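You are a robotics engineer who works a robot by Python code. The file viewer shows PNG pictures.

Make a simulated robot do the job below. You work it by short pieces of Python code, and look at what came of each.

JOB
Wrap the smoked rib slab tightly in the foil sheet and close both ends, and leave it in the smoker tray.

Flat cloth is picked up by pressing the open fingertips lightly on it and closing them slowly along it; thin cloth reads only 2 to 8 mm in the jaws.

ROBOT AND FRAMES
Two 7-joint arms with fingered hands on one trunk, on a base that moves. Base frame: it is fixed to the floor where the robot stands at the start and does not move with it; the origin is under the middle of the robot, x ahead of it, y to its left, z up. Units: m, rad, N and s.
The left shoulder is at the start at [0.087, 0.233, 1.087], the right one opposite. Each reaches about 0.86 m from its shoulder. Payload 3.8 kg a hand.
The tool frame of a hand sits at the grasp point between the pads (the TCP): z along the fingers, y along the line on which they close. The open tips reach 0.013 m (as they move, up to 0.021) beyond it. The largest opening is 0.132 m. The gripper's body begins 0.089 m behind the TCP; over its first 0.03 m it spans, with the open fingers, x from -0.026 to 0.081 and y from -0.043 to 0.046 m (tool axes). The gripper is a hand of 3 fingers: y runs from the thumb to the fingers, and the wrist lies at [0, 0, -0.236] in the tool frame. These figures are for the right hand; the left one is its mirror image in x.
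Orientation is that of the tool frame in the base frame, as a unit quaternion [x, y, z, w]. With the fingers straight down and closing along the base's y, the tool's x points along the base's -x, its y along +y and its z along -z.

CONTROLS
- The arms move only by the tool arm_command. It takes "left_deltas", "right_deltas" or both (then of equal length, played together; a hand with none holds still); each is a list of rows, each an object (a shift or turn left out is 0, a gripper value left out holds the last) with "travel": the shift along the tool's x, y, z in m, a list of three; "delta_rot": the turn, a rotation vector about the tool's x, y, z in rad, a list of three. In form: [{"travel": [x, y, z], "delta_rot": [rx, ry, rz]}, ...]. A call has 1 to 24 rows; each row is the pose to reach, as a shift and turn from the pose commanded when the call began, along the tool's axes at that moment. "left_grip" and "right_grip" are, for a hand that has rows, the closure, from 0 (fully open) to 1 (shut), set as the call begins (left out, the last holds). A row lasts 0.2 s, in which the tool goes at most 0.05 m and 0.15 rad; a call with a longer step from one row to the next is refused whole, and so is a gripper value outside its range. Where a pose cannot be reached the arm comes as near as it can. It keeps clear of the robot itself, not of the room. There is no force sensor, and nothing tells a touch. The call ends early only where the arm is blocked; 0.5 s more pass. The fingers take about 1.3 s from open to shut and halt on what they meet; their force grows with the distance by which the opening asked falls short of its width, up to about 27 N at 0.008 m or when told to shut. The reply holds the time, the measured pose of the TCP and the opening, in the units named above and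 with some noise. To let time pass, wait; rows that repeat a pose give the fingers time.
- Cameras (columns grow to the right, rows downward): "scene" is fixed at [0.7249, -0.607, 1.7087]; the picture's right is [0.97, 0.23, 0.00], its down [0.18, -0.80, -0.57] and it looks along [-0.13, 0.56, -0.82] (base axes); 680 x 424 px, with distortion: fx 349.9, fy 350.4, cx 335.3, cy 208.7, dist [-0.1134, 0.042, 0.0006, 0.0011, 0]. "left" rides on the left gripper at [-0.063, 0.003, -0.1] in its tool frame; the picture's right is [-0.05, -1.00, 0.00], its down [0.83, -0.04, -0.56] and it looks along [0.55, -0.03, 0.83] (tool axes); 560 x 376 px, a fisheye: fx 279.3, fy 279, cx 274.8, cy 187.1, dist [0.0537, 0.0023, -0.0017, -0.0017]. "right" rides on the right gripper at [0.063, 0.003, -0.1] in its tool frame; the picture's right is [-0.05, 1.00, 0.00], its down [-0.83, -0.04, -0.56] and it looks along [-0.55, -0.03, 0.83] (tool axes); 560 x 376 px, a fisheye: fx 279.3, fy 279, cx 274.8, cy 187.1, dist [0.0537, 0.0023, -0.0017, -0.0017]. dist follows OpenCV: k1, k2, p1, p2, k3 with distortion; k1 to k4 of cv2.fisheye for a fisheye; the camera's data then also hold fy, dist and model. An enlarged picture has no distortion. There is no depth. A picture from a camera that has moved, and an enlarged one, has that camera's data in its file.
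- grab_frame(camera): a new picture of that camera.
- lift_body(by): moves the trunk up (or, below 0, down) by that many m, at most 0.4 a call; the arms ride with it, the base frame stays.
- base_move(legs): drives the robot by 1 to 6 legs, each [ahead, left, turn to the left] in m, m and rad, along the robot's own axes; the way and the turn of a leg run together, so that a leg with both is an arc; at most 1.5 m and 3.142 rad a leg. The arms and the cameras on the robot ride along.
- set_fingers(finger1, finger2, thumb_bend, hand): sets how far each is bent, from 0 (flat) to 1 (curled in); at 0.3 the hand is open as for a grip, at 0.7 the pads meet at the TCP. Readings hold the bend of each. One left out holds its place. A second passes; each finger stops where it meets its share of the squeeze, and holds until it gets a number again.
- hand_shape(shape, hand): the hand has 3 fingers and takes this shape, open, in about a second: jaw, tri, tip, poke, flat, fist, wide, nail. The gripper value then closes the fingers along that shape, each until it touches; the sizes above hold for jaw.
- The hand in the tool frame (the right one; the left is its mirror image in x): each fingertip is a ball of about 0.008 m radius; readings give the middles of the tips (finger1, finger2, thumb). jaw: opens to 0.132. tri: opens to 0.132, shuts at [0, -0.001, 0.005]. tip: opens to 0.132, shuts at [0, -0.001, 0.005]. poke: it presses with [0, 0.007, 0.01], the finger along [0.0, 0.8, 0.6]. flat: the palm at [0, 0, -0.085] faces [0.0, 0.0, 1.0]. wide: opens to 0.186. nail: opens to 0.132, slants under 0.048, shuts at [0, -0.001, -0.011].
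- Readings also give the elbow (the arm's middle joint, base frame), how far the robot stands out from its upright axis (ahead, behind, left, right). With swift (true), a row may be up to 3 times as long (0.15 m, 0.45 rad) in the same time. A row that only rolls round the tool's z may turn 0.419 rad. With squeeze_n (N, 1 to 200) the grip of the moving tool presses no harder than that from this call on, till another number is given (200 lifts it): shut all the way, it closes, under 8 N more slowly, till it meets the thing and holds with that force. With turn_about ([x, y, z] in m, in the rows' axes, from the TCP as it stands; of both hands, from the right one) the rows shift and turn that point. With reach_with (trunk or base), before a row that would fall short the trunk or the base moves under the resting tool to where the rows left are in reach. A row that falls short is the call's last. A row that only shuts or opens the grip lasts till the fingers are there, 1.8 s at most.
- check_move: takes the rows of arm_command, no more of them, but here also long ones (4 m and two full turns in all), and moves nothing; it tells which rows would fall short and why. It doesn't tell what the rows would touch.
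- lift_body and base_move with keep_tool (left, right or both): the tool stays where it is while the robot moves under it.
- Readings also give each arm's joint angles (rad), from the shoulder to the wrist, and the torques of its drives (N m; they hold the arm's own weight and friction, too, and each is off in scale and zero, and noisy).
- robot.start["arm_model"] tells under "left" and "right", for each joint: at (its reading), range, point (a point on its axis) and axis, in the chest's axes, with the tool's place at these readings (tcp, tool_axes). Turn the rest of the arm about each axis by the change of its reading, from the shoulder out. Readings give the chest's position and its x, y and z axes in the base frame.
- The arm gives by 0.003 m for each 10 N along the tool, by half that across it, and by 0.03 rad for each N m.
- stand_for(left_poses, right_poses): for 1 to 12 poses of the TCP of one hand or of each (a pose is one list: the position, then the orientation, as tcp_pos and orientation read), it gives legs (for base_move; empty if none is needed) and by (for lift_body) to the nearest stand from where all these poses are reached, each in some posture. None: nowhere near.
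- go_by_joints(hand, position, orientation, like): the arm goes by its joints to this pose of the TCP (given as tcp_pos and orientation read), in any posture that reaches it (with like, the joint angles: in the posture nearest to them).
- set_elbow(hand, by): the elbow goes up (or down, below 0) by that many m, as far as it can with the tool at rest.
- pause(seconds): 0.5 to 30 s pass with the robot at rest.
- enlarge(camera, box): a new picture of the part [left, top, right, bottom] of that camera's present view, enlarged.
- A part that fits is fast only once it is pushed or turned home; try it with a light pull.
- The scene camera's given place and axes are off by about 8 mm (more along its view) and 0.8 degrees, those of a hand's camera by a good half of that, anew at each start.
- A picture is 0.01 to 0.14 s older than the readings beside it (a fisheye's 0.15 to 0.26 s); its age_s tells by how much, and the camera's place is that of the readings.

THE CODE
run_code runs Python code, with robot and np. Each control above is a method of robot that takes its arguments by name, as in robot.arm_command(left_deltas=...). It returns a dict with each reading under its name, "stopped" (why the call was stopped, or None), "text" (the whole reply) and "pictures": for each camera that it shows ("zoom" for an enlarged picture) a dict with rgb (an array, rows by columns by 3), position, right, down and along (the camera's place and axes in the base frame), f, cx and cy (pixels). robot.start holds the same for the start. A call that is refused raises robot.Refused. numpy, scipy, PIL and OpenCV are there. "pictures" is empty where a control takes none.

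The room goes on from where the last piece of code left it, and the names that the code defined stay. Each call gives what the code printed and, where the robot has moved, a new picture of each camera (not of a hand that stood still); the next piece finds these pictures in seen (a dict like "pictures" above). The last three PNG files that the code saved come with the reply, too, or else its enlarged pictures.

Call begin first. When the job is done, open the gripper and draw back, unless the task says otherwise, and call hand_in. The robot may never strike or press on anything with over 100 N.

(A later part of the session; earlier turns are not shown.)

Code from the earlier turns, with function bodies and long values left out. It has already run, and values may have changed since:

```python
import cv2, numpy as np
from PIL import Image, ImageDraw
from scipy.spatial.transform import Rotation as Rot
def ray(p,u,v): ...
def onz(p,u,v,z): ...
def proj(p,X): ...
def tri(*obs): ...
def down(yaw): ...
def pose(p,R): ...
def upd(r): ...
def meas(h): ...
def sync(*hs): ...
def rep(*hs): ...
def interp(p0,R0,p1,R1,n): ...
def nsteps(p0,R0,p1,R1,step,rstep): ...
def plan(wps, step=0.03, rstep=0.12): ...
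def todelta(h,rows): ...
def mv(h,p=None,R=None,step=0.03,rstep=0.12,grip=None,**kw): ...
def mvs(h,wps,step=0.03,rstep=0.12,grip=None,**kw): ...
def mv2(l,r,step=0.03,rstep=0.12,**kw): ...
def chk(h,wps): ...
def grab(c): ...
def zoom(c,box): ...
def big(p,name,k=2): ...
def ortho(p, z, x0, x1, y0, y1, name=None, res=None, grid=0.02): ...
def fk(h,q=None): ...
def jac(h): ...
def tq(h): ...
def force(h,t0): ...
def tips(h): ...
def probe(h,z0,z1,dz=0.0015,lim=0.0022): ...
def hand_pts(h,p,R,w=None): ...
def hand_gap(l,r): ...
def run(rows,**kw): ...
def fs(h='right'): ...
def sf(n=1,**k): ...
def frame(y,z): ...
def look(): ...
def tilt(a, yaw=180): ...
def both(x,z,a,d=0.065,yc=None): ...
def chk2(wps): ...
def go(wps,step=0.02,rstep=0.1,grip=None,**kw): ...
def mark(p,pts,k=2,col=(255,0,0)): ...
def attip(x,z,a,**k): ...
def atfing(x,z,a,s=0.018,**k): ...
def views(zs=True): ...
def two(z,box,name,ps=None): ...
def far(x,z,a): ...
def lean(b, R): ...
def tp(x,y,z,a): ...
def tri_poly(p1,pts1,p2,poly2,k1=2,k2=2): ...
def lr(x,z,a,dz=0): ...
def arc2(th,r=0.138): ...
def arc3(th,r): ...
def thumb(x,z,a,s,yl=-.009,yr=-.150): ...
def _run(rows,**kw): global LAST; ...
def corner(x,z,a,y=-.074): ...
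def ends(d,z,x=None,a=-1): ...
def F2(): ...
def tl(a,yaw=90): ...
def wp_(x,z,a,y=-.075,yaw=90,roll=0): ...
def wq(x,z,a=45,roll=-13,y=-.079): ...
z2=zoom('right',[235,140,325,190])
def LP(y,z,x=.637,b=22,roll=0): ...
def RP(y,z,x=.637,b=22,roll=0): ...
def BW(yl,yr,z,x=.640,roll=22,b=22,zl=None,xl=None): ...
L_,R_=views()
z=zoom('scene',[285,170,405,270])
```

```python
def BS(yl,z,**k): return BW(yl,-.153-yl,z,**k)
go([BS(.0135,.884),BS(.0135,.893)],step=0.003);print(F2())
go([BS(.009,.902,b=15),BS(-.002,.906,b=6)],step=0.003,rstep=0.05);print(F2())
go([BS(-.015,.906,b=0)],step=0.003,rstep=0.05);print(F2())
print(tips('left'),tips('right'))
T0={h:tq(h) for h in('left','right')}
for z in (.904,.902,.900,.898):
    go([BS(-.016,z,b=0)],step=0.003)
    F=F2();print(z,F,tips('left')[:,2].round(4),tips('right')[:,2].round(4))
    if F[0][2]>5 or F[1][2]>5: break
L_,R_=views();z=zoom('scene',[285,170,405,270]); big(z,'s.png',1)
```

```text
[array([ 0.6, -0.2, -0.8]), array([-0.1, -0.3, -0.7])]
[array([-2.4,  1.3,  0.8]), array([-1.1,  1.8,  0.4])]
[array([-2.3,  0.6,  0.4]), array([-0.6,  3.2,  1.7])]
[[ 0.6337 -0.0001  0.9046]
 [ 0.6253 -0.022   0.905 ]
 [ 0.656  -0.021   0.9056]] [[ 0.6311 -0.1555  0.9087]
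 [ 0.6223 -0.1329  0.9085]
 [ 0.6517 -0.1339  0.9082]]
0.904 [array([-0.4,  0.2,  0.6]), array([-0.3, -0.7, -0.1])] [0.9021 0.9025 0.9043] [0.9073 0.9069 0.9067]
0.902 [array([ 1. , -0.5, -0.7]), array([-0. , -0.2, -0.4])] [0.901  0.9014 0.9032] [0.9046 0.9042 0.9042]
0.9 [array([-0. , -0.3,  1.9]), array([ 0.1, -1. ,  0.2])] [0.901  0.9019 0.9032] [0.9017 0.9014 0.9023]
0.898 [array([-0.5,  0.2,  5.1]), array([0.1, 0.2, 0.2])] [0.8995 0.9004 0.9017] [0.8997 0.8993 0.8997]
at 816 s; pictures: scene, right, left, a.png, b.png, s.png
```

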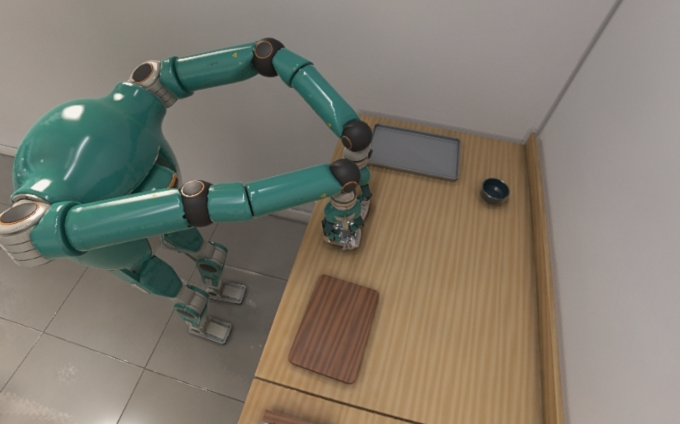

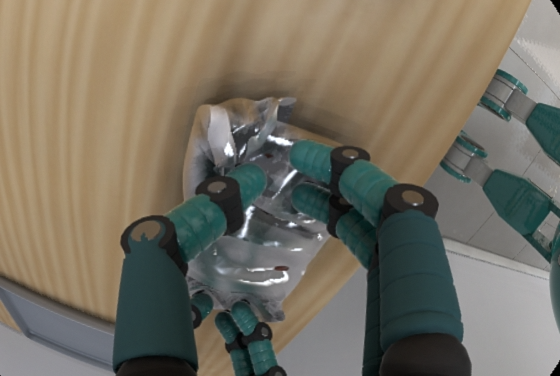

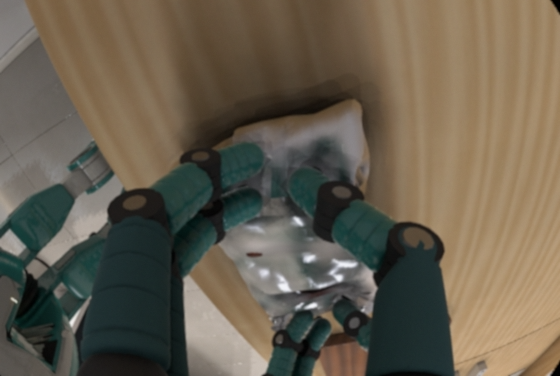

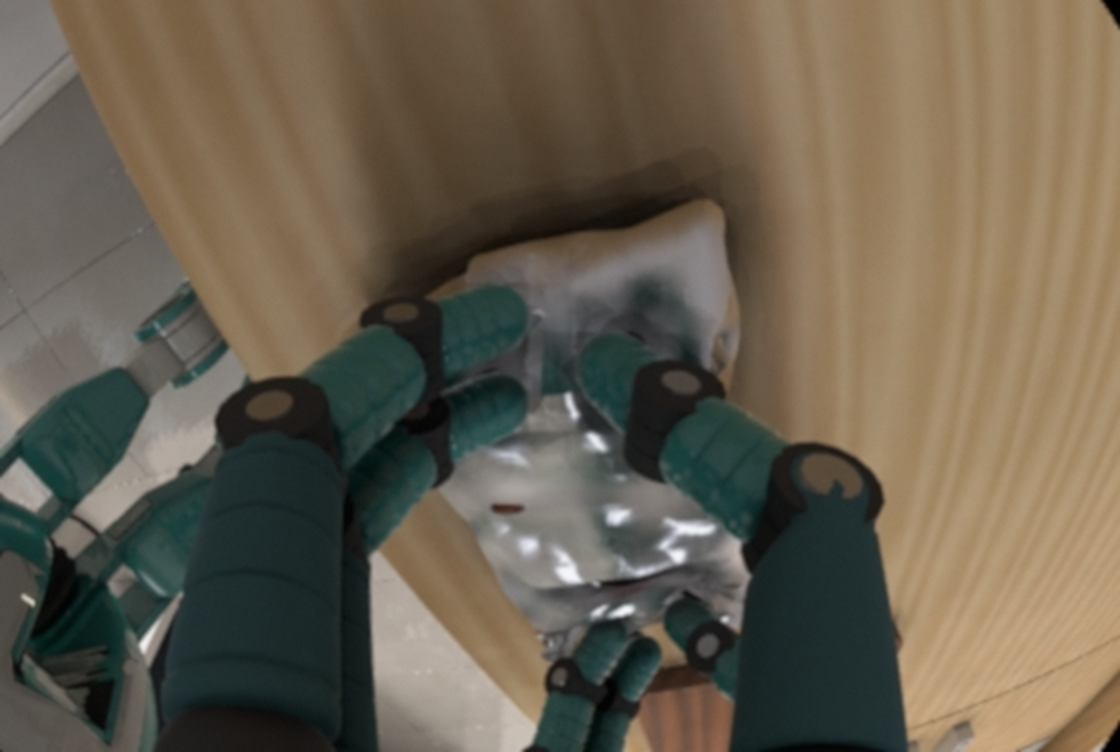

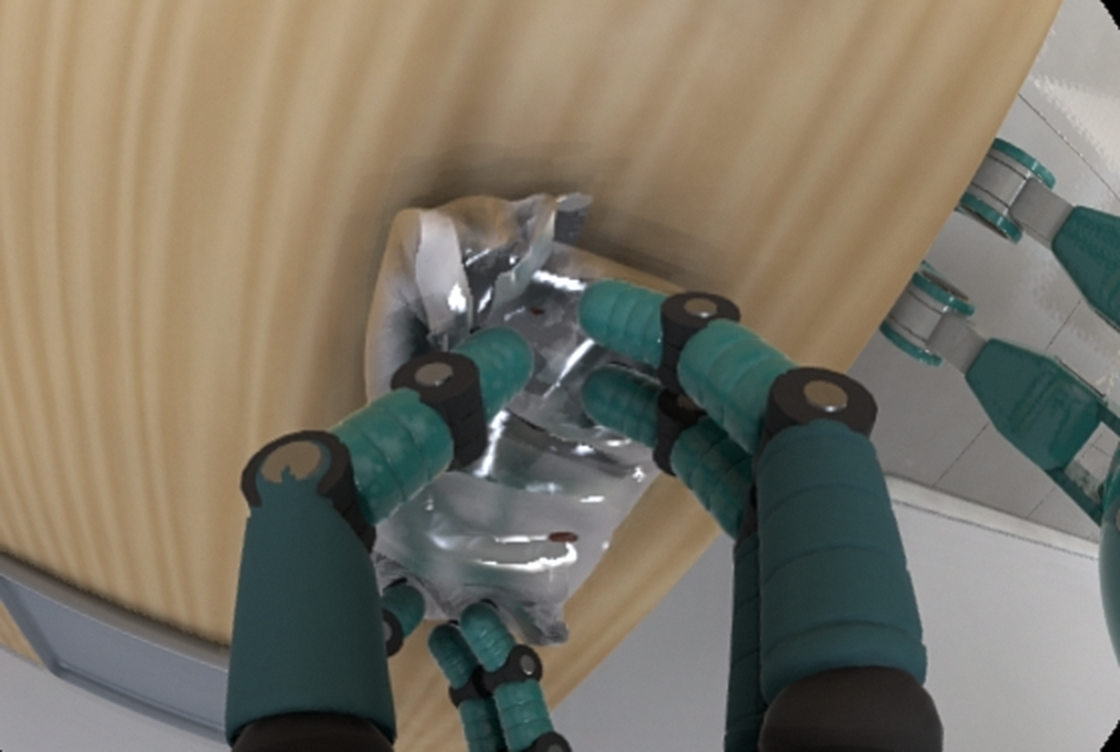

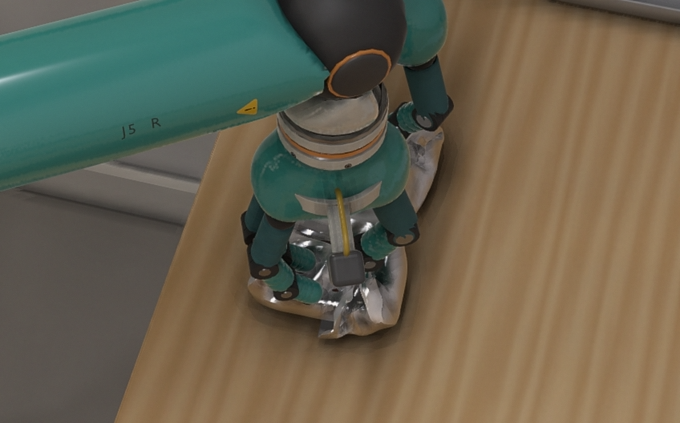

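```python
go([BS(-.016,.925,b=0)],step=0.008)
go([BS(.04,.93,b=15,roll=10,x=.637)],step=0.02,grip=0.6)
go([BS(.04,.884,b=15,roll=10,x=.637)],step=0.012)
print(tips('left'),tips('right'))
T0={h:tq(h) for h in('left','right')}
for yl in (.03,.024,.020,.017,.015):
    go([BS(yl,.884,b=15,roll=10,x=.637)],step=0.004)
    F=F2();print(yl,F,tips('left')[:,1].round(4),tips('right')[:,1].round(4))
    if abs(F[0][1])>3 or abs(F[1][1])>3: break
L_,R_=views();z=zoom('scene',[285,170,405,270]); big(z,'s.png',1)
```

```text
[[0.6066 0.0569 0.8776]
 [0.6029 0.0338 0.8851]
 [0.6732 0.034  0.8853]] [[ 0.6059 -0.2103  0.8803]
 [ 0.6005 -0.1874  0.8878]
 [ 0.672  -0.1881  0.8887]]
0.03 [array([ 0.3, -0.6, -0.5]), array([ 0.5,  0.4, -1.9])] [0.0461 0.023  0.0232] [-0.2002 -0.1773 -0.1782]
0.024 [array([ 0.3, -0.5, -1.8]), array([ 0.6,  0.1, -1.6])] [0.0412 0.0181 0.0183] [-0.1939 -0.171  -0.1719]
0.02 [array([ 0. ,  0.1, -1.3]), array([ 0.5, -0. , -0.7])] [0.0372 0.0141 0.0145] [-0.1902 -0.1673 -0.1682]
0.017 [array([-0.3,  0.1, -0.9]), array([ 1.1,  0.6, -0.5])] [0.0352 0.0121 0.0125] [-0.187  -0.1641 -0.165 ]
0.015 [array([-0.8,  0.3,  0.5]), array([ 0.4, -0.3, -1.3])] [0.0306 0.0075 0.0077] [-0.185  -0.1621 -0.163 ]
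at 824 s; pictures: scene, right, left, a.png, b.png, s.png
```

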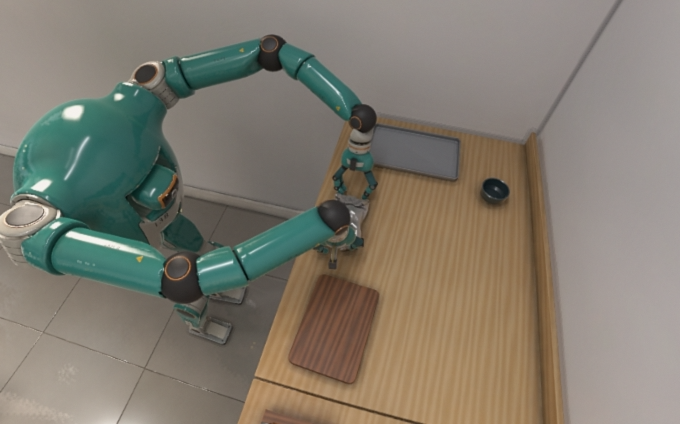

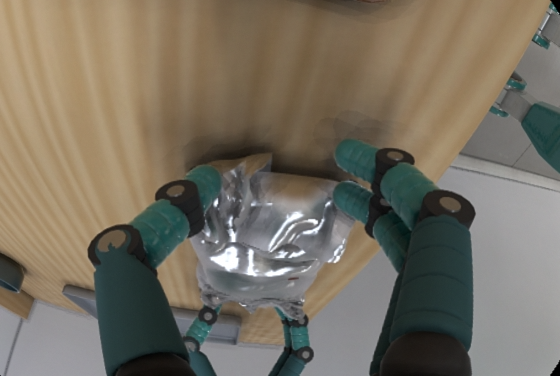

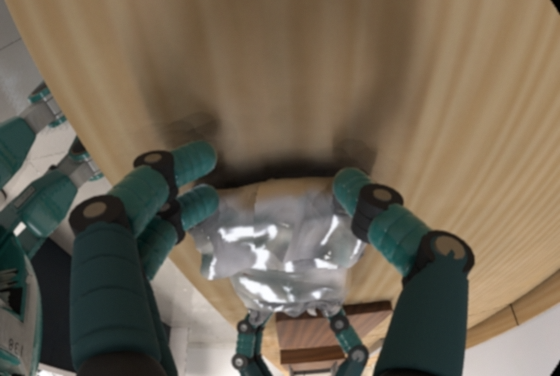

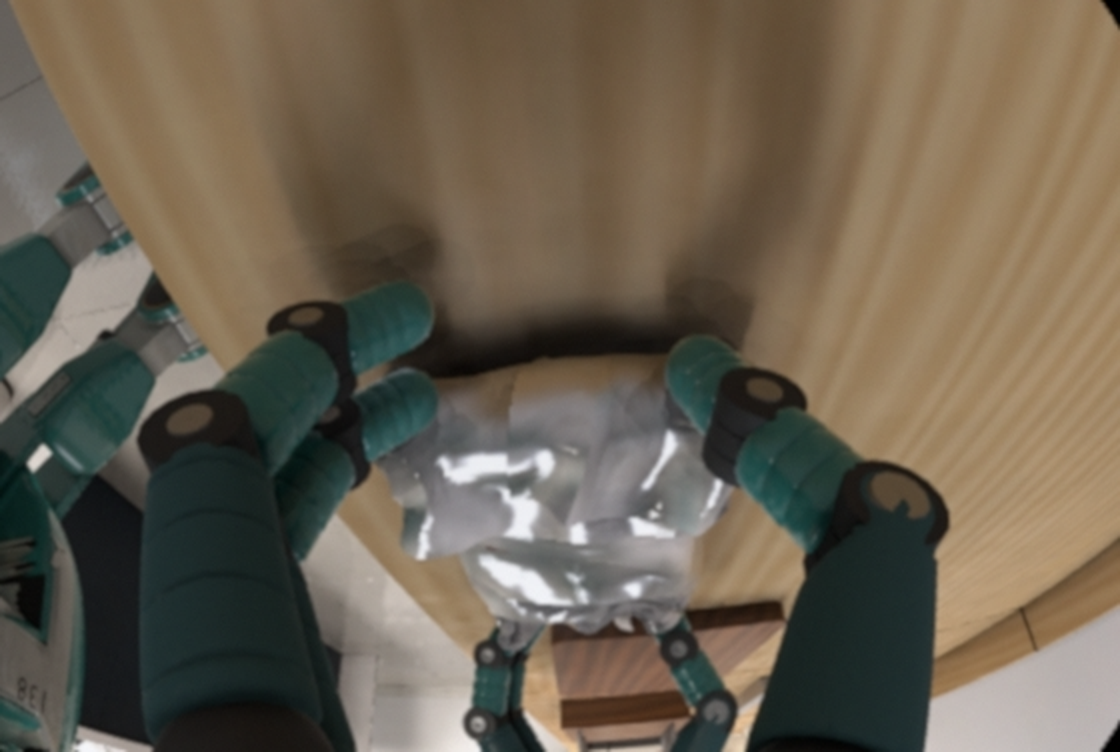

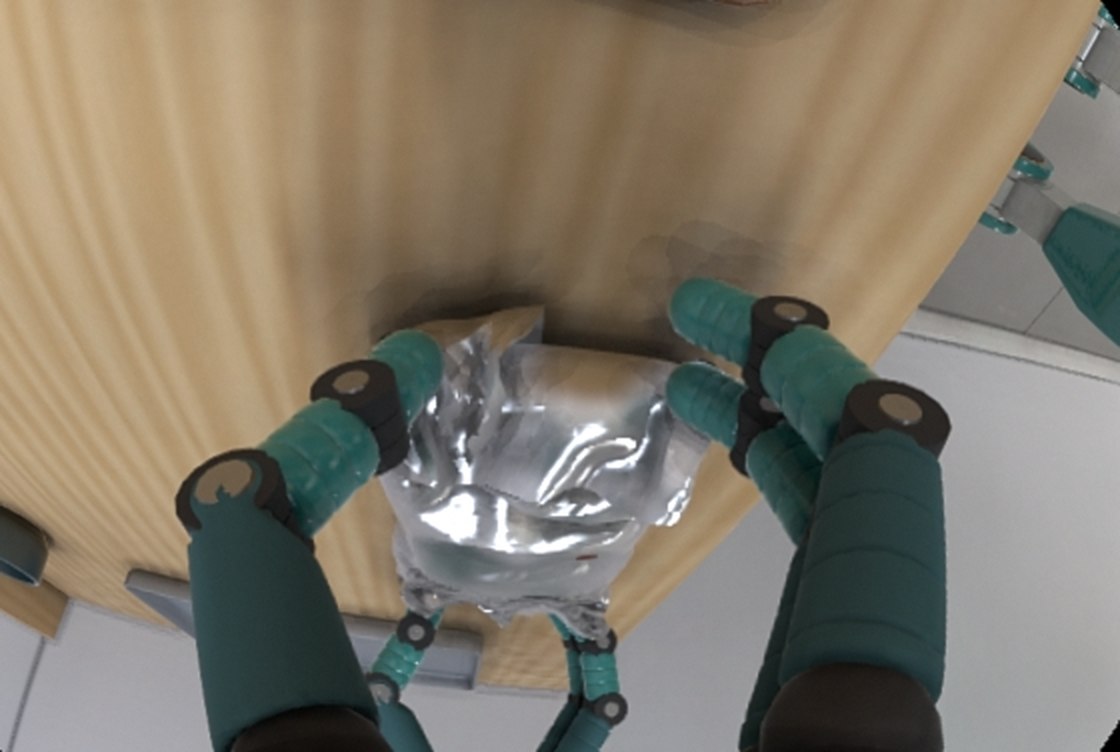

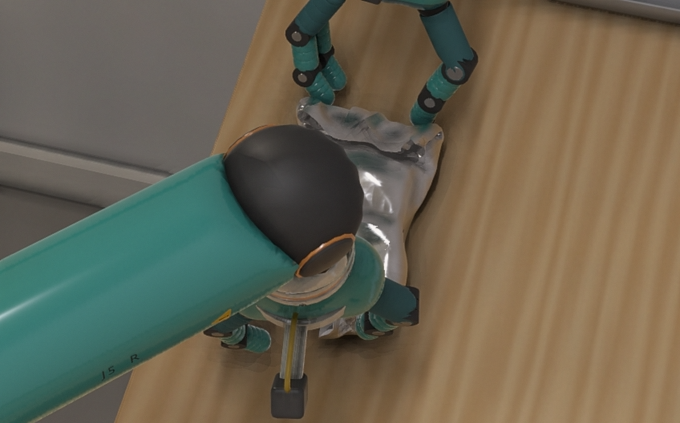

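```python
k=dict(roll=10,x=.636)
go([BS(.013,.885,b=15,**k),BS(.013,.894,b=15,**k)],step=0.003);print(F2())
go([BS(.008,.902,b=10,**k),BS(-.002,.906,b=4,**k),BS(-.015,.905,b=0,**k)],step=0.003,rstep=0.05);print(F2())
T0={h:tq(h) for h in('left','right')}
for z in (.902,.900,.898,.896):
    go([BW(-.016,-.138,z-.002,b=0,zl=z,**k)],step=0.003)
    F=F2();print(z,F,tips('left')[:,2].round(4),tips('right')[:,2].round(4))
    if F[0][2]>4 or F[1][2]>4: break
go([BS(-.016,.925,b=0,**k)],step=0.008)
go([BS(.05,.97,b=15,roll=0,x=.637)],step=0.02,grip=0.1)
L_,R_=views();z=zoom('scene',[285,170,405,270]); big(z,'s.png',1)
```

```text
[array([-0.2, -0.4, -0.6]), array([ 0.5,  0.5, -0.7])]
[array([-1. , -0.5, -0.6]), array([-0.2,  2.2, -1.4])]
0.902 [array([0. , 0.7, 0.1]), array([ 0.2, -1.2,  1.1])] [0.9003 0.9015 0.9017] [0.8987 0.9    0.9011]
0.9 [array([-0.8,  0.9,  1.6]), array([ 0.1, -1. ,  2.8])] [0.8981 0.8995 0.9006] [0.899  0.9006 0.9014]
0.898 [array([-0.5,  0.6,  1.4]), array([-0.2, -0.7,  3.2])] [0.896  0.8966 0.8985] [0.8964 0.8978 0.8988]
0.896 [array([-0.5,  0.5,  2.5]), array([ 0.1, -0.6,  3. ])] [0.8962 0.8964 0.8965] [0.8947 0.8959 0.8971]
at 833 s; pictures: scene, right, left, a.png, b.png, s.png
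```

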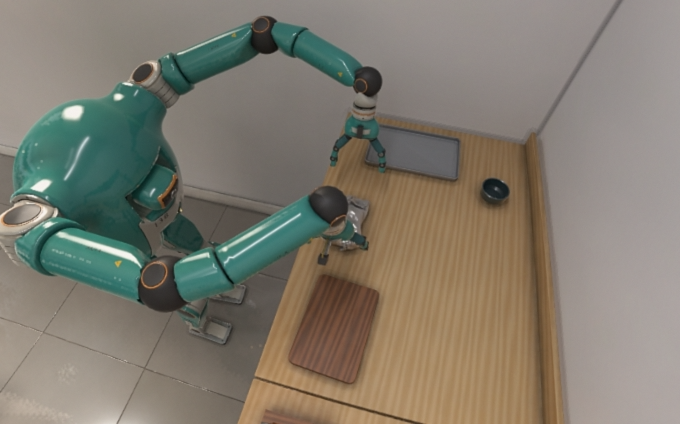

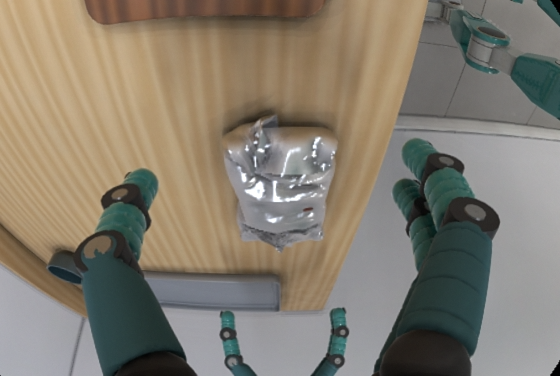

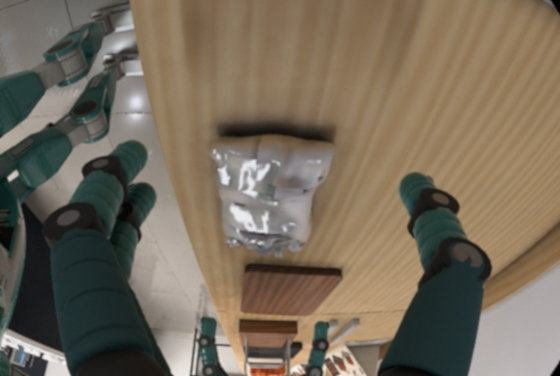

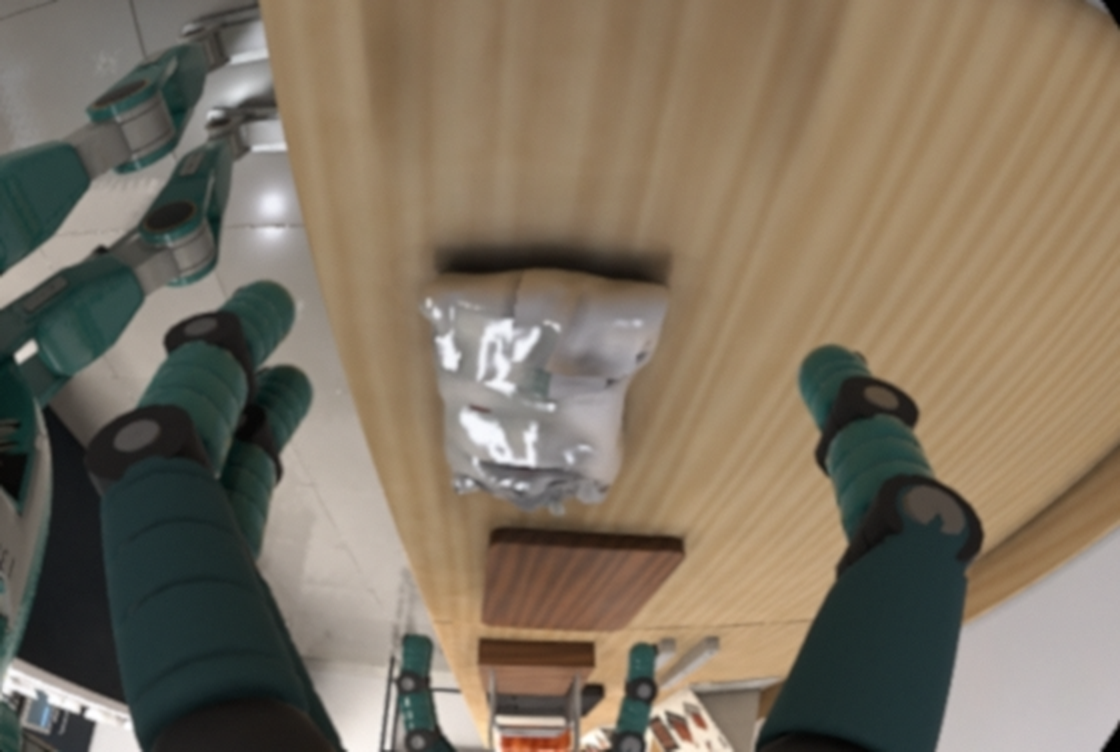

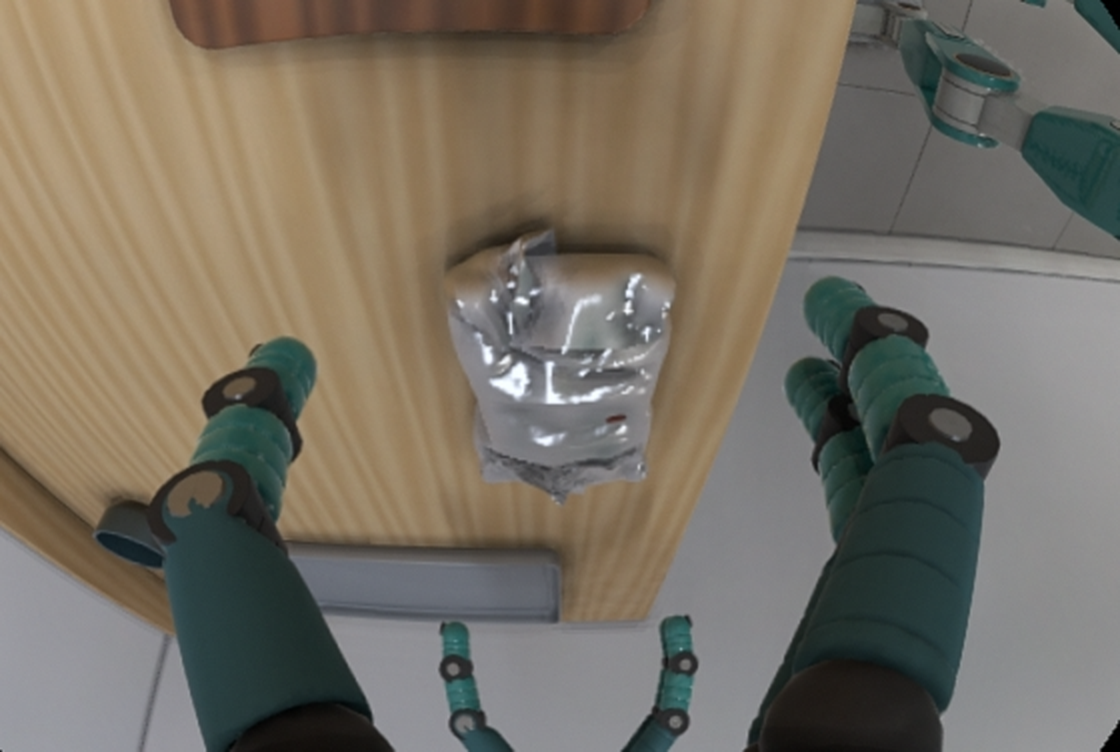

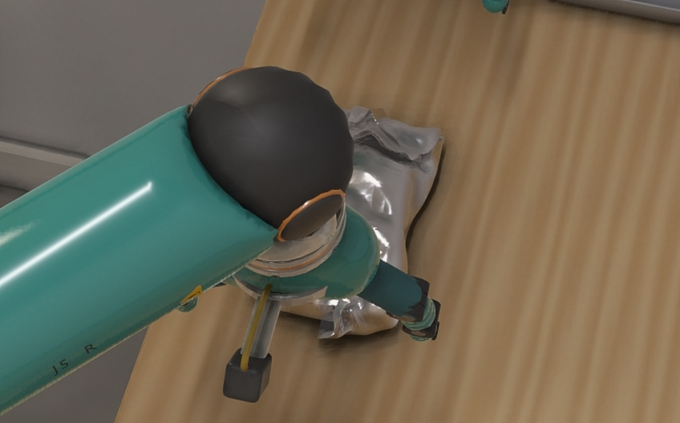

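```python
mvs('right',[([.52,-.2,1.0],tilt(20,130)),wq(.48,.93,roll=0),wq(.48,.915,roll=0)],step=0.03,grip=0.0)
mv('left',[.635,-.06,1.0],down(180),step=0.025,grip=0)
L_,R_=views();z=zoom('scene',[285,170,405,270]); big(z,'s.png',1)
z2=zoom('right',[180,110,390,250]); Image.fromarray(z2['rgb'][::-1,::-1]).save('b.png')
```

```text
at 838 s; pictures: scene, right, left, a.png, s.png, b.png
```

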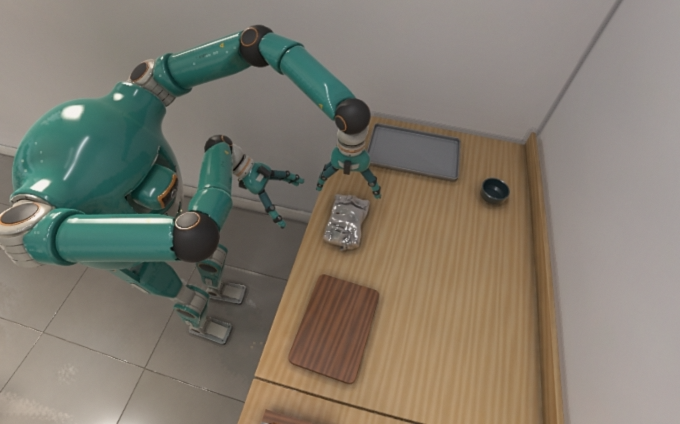

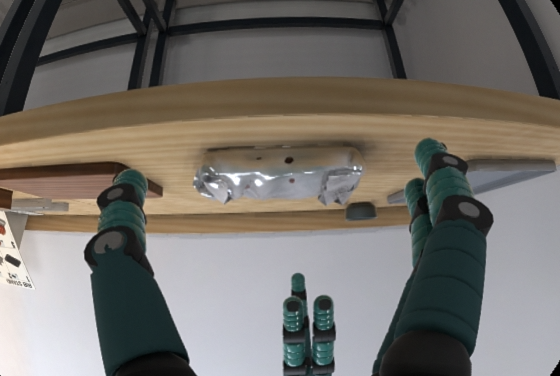

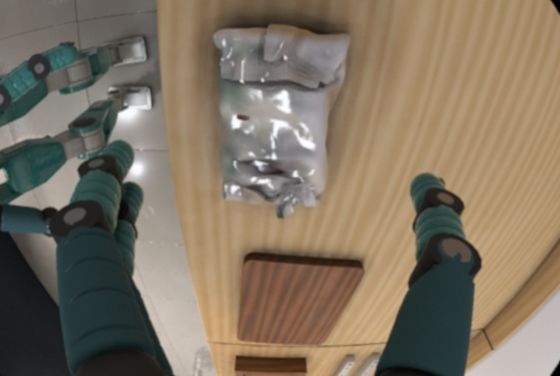

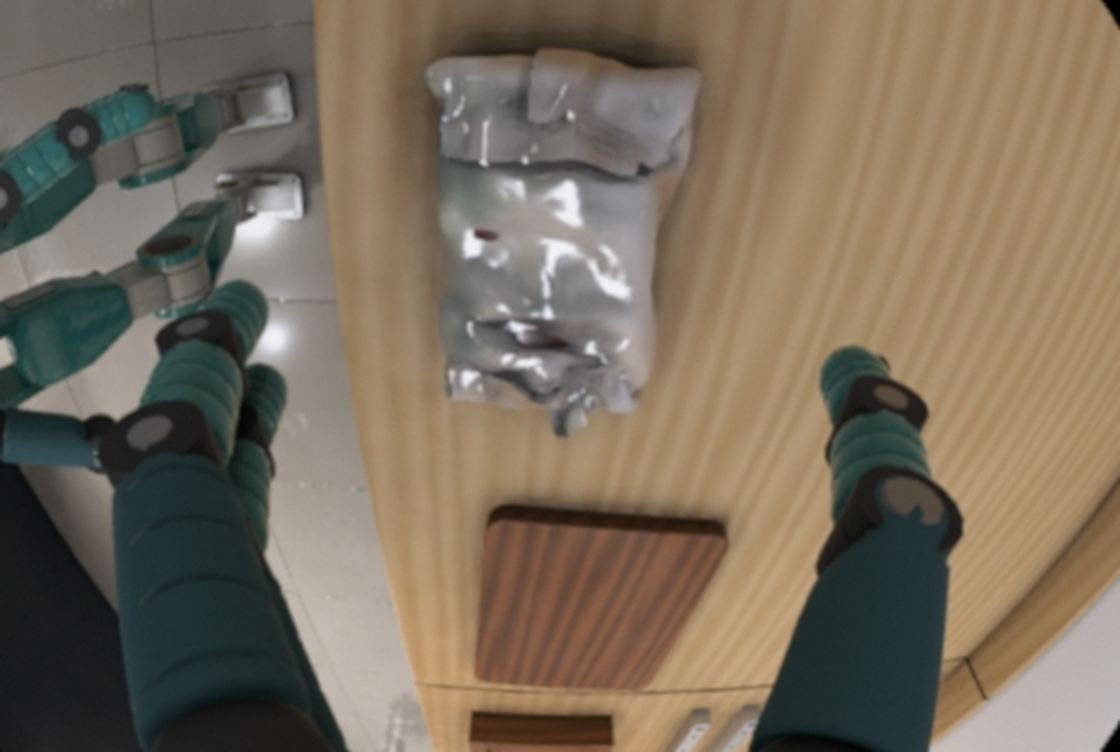

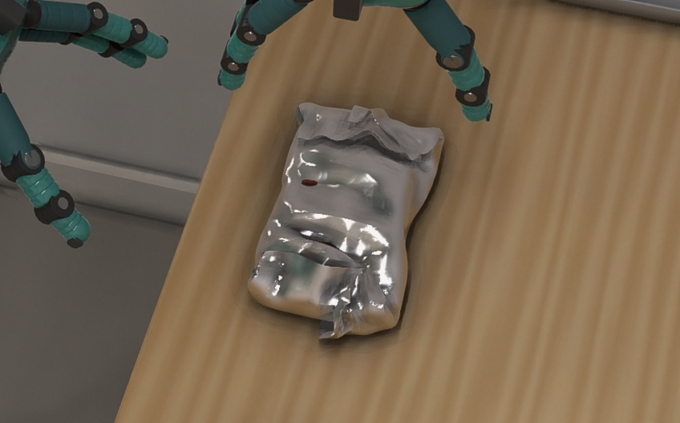

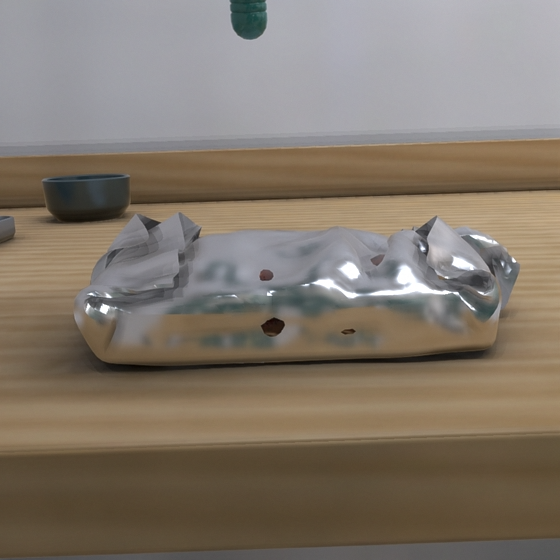

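```python
mv('left',*LP(.04,.95,b=10),step=0.025,grip=0.92)
mvs('right',[wq(.48,.95,roll=0),([.52,-.2,1.0],tilt(20,130)),RP(-.19,.95,x=.685,b=5)],step=0.03,grip=0.92)
go([{'left':LP(.03,.884,x=.637,b=15,roll=22),'right':RP(-.182,.879,x=.685,b=5)}],step=0.012)
go([{'left':LP(.0145,.884,x=.637,b=15,roll=22),'right':RP(-.176,.879,x=.685,b=5)}],step=0.004)
T0={h:tq(h) for h in('left','right')}
print(tips('left'),tips('right'))
mv('right',*RP(-.175,.879,x=.652,b=5),step=0.004);print(F2())
mv('right',*RP(-.174,.879,x=.628,b=5),step=0.004);print(F2());print(tips('right'))
L_,R_=views();z=zoom('scene',[285,170,405,270]); big(z,'s.png',1)
```

```text
STOPPED None ['right hand out of reach, approached as far as the arm can: row 17 (row 17: the arm is stretched; short by 0.01 m and 0.052 rad)']
Traceback (most recent call last):
  File "code112", line 2, in <module>
    mvs('right',[wq(.48,.95,roll=0),([.52,-.2,1.0],tilt(20,130)),RP(-.19,.95,x=.685,b=5)],step=0.03,grip=0.92)
    ~~~^^^^^^^^^^^^^^^^^^^^^^^^^^^^^^^^^^^^^^^^^^^^^^^^^^^^^^^^^^^^^^^^^^^^^^^^^^^^^^^^^^^^^^^^^^^^^^^^^^^^^^^
  File "code6", line 41, in mvs
    return run(plan([{h:w} for w in wps],step,rstep),**kw)
  File "code16", line 22, in run
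    if not ok: raise Exception('stopped')
               ^^^^^^^^^^^^^^^^^^^^^^^^^^
Exception: stopped
at 844 s; pictures: scene, right, left
```

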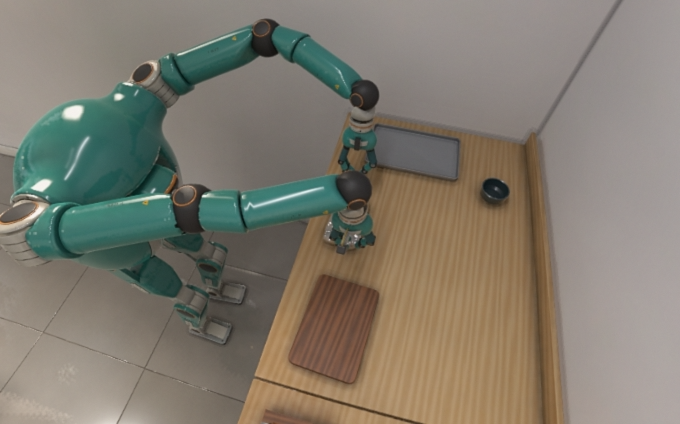

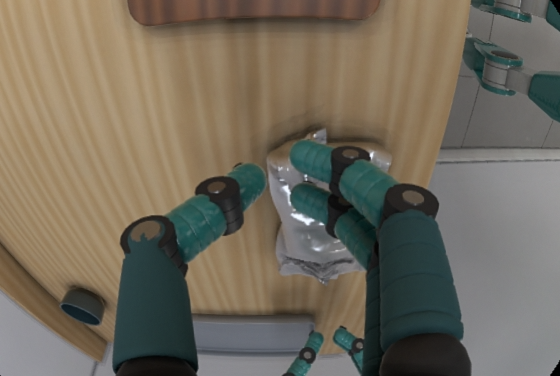

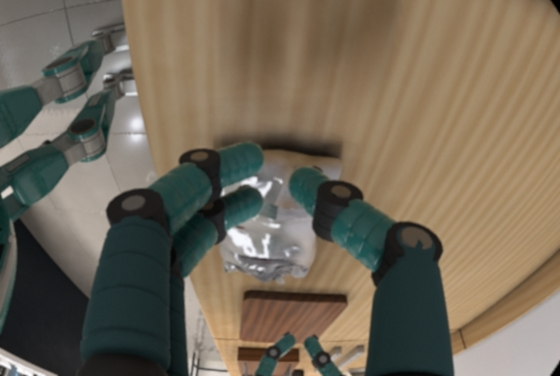

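```python
upd(robot.base_move(legs=[[0.05,0,0]]));sync('left','right');rep('left','right')
go([{'left':LP(.04,.95,b=15,roll=22),'right':RP(-.19,.95,x=.685,b=5)}],step=0.02)
go([{'left':LP(.03,.884,x=.637,b=15,roll=22),'right':RP(-.182,.879,x=.685,b=5)}],step=0.012)
go([{'left':LP(.0145,.884,x=.637,b=15,roll=22),'right':RP(-.176,.879,x=.685,b=5)}],step=0.004)
T0={h:tq(h) for h in('left','right')}
print(tips('left'),tips('right'))
mv('right',*RP(-.175,.879,x=.652,b=5),step=0.004);print(F2())
mv('right',*RP(-.174,.879,x=.628,b=5),step=0.004);print(F2());print(tips('right'))
L_,R_=views();z=zoom('scene',[285,170,405,270]); big(z,'s.png',1)
```

```text
left p [0.6861 0.0404 0.9533] y [-1.    -0.001  0.   ] z [ 0.    -0.172 -0.985] w 0.0106 elb [0.4115 0.1825 1.2415] q [ 2.063  0.988 -1.888  1.127 -0.93   1.262  0.401]
right p [ 0.7231 -0.1904  0.9609] y [-0.999  0.049 -0.019] z [ 0.023  0.091 -0.996] w 0.01 elb [ 0.4395 -0.309   1.1741] q [ 2.005  0.147 -1.239  0.155  1.621 -1.576 -2.656]
t 845.3 stop None base [0.0703, -0.1911, 0.009] out [0.709, 0.28, 0.452, 0.314] trunk [-0.437, 0.045]
[[0.63   0.0312 0.8794]
 [0.6215 0.01   0.8849]
 [0.6504 0.0112 0.8854]] [[ 0.673  -0.1873  0.8769]
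 [ 0.6736 -0.1639  0.8794]
 [ 0.7005 -0.1752  0.8794]]
[array([-0.5,  0.2,  0.8]), array([-0.3, -0.7,  1.9])]
[array([-0.7,  0.7,  1.5]), array([-0.5,  0.1,  2.5])]
[[ 0.6164 -0.1852  0.8758]
 [ 0.617  -0.1618  0.8783]
 [ 0.6439 -0.1731  0.8783]]
at 853 s; pictures: scene, right, left, a.png, b.png, s.png
```

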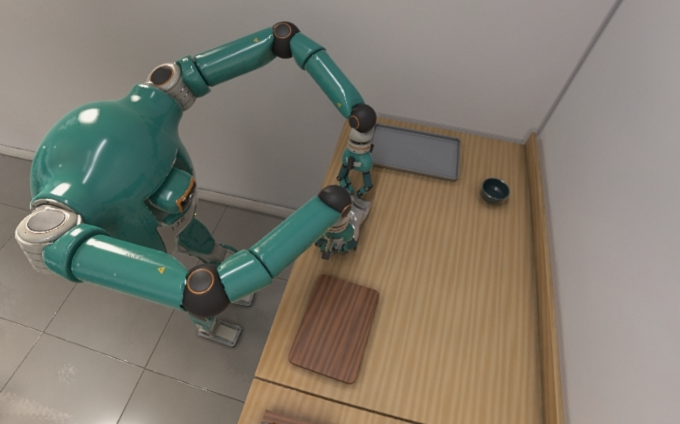

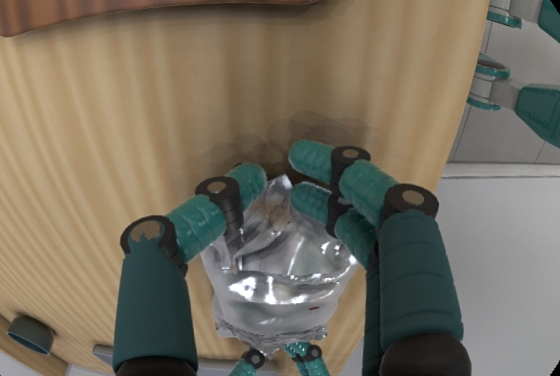

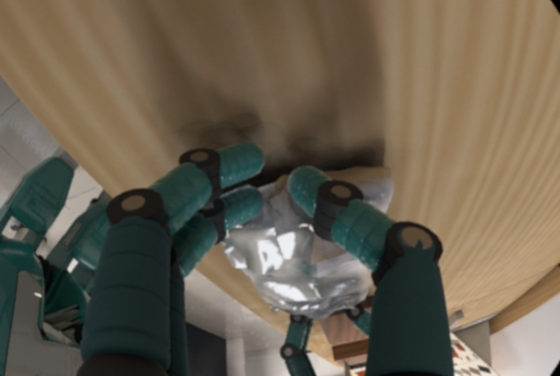

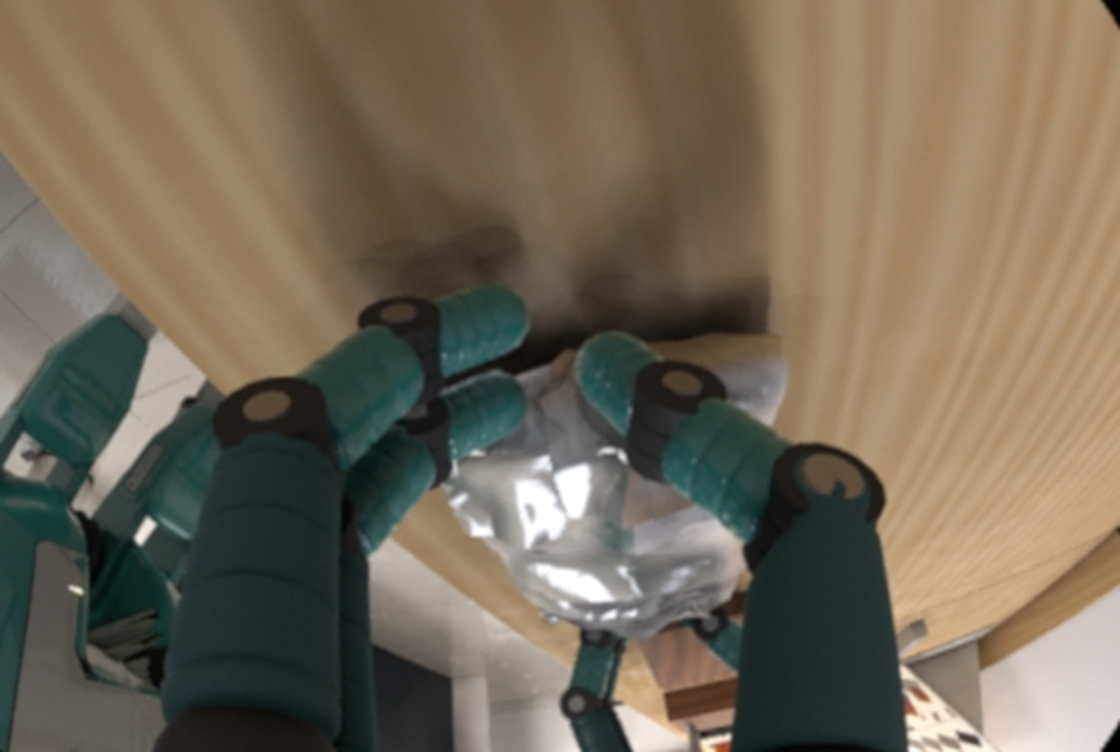

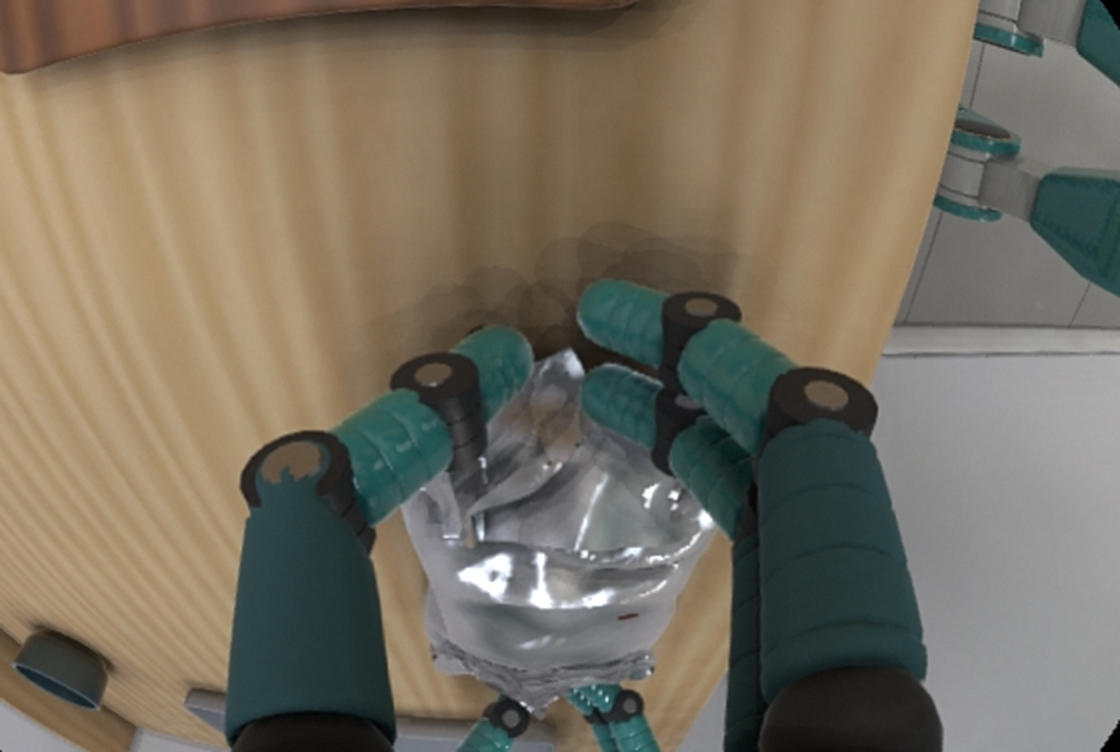

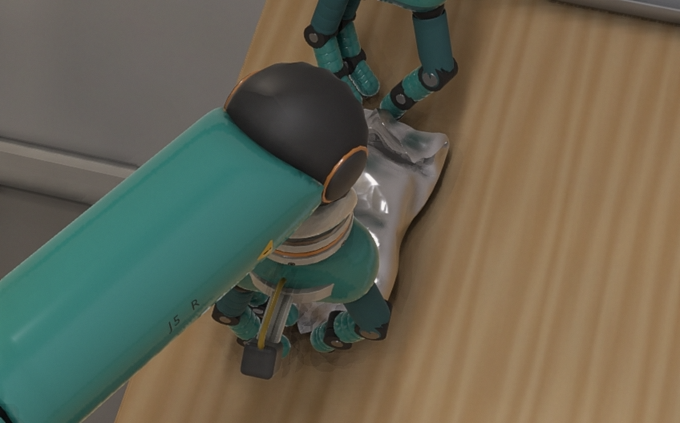

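```python
go([{'left':LP(.03,.884,x=.637,b=15,roll=22),'right':RP(-.19,.881,x=.628,b=5)}],step=0.006)
go([{'left':LP(.03,.93,x=.637,b=15,roll=10),'right':RP(-.19,.93,x=.628,b=5)}],step=0.015)
go([{'left':LP(.01,1.0,x=.637,b=0),'right':RP(-.18,1.0,x=.637,b=0)}],step=0.02,grip=0.1)
L_,R_=views()
two(0.892,(0.56,0.71,-0.19,0.04),'c.png',ps=(L_,R_))
```

```text
at 857 s; pictures: scene, right, left, a.png, b.png, c.png
```

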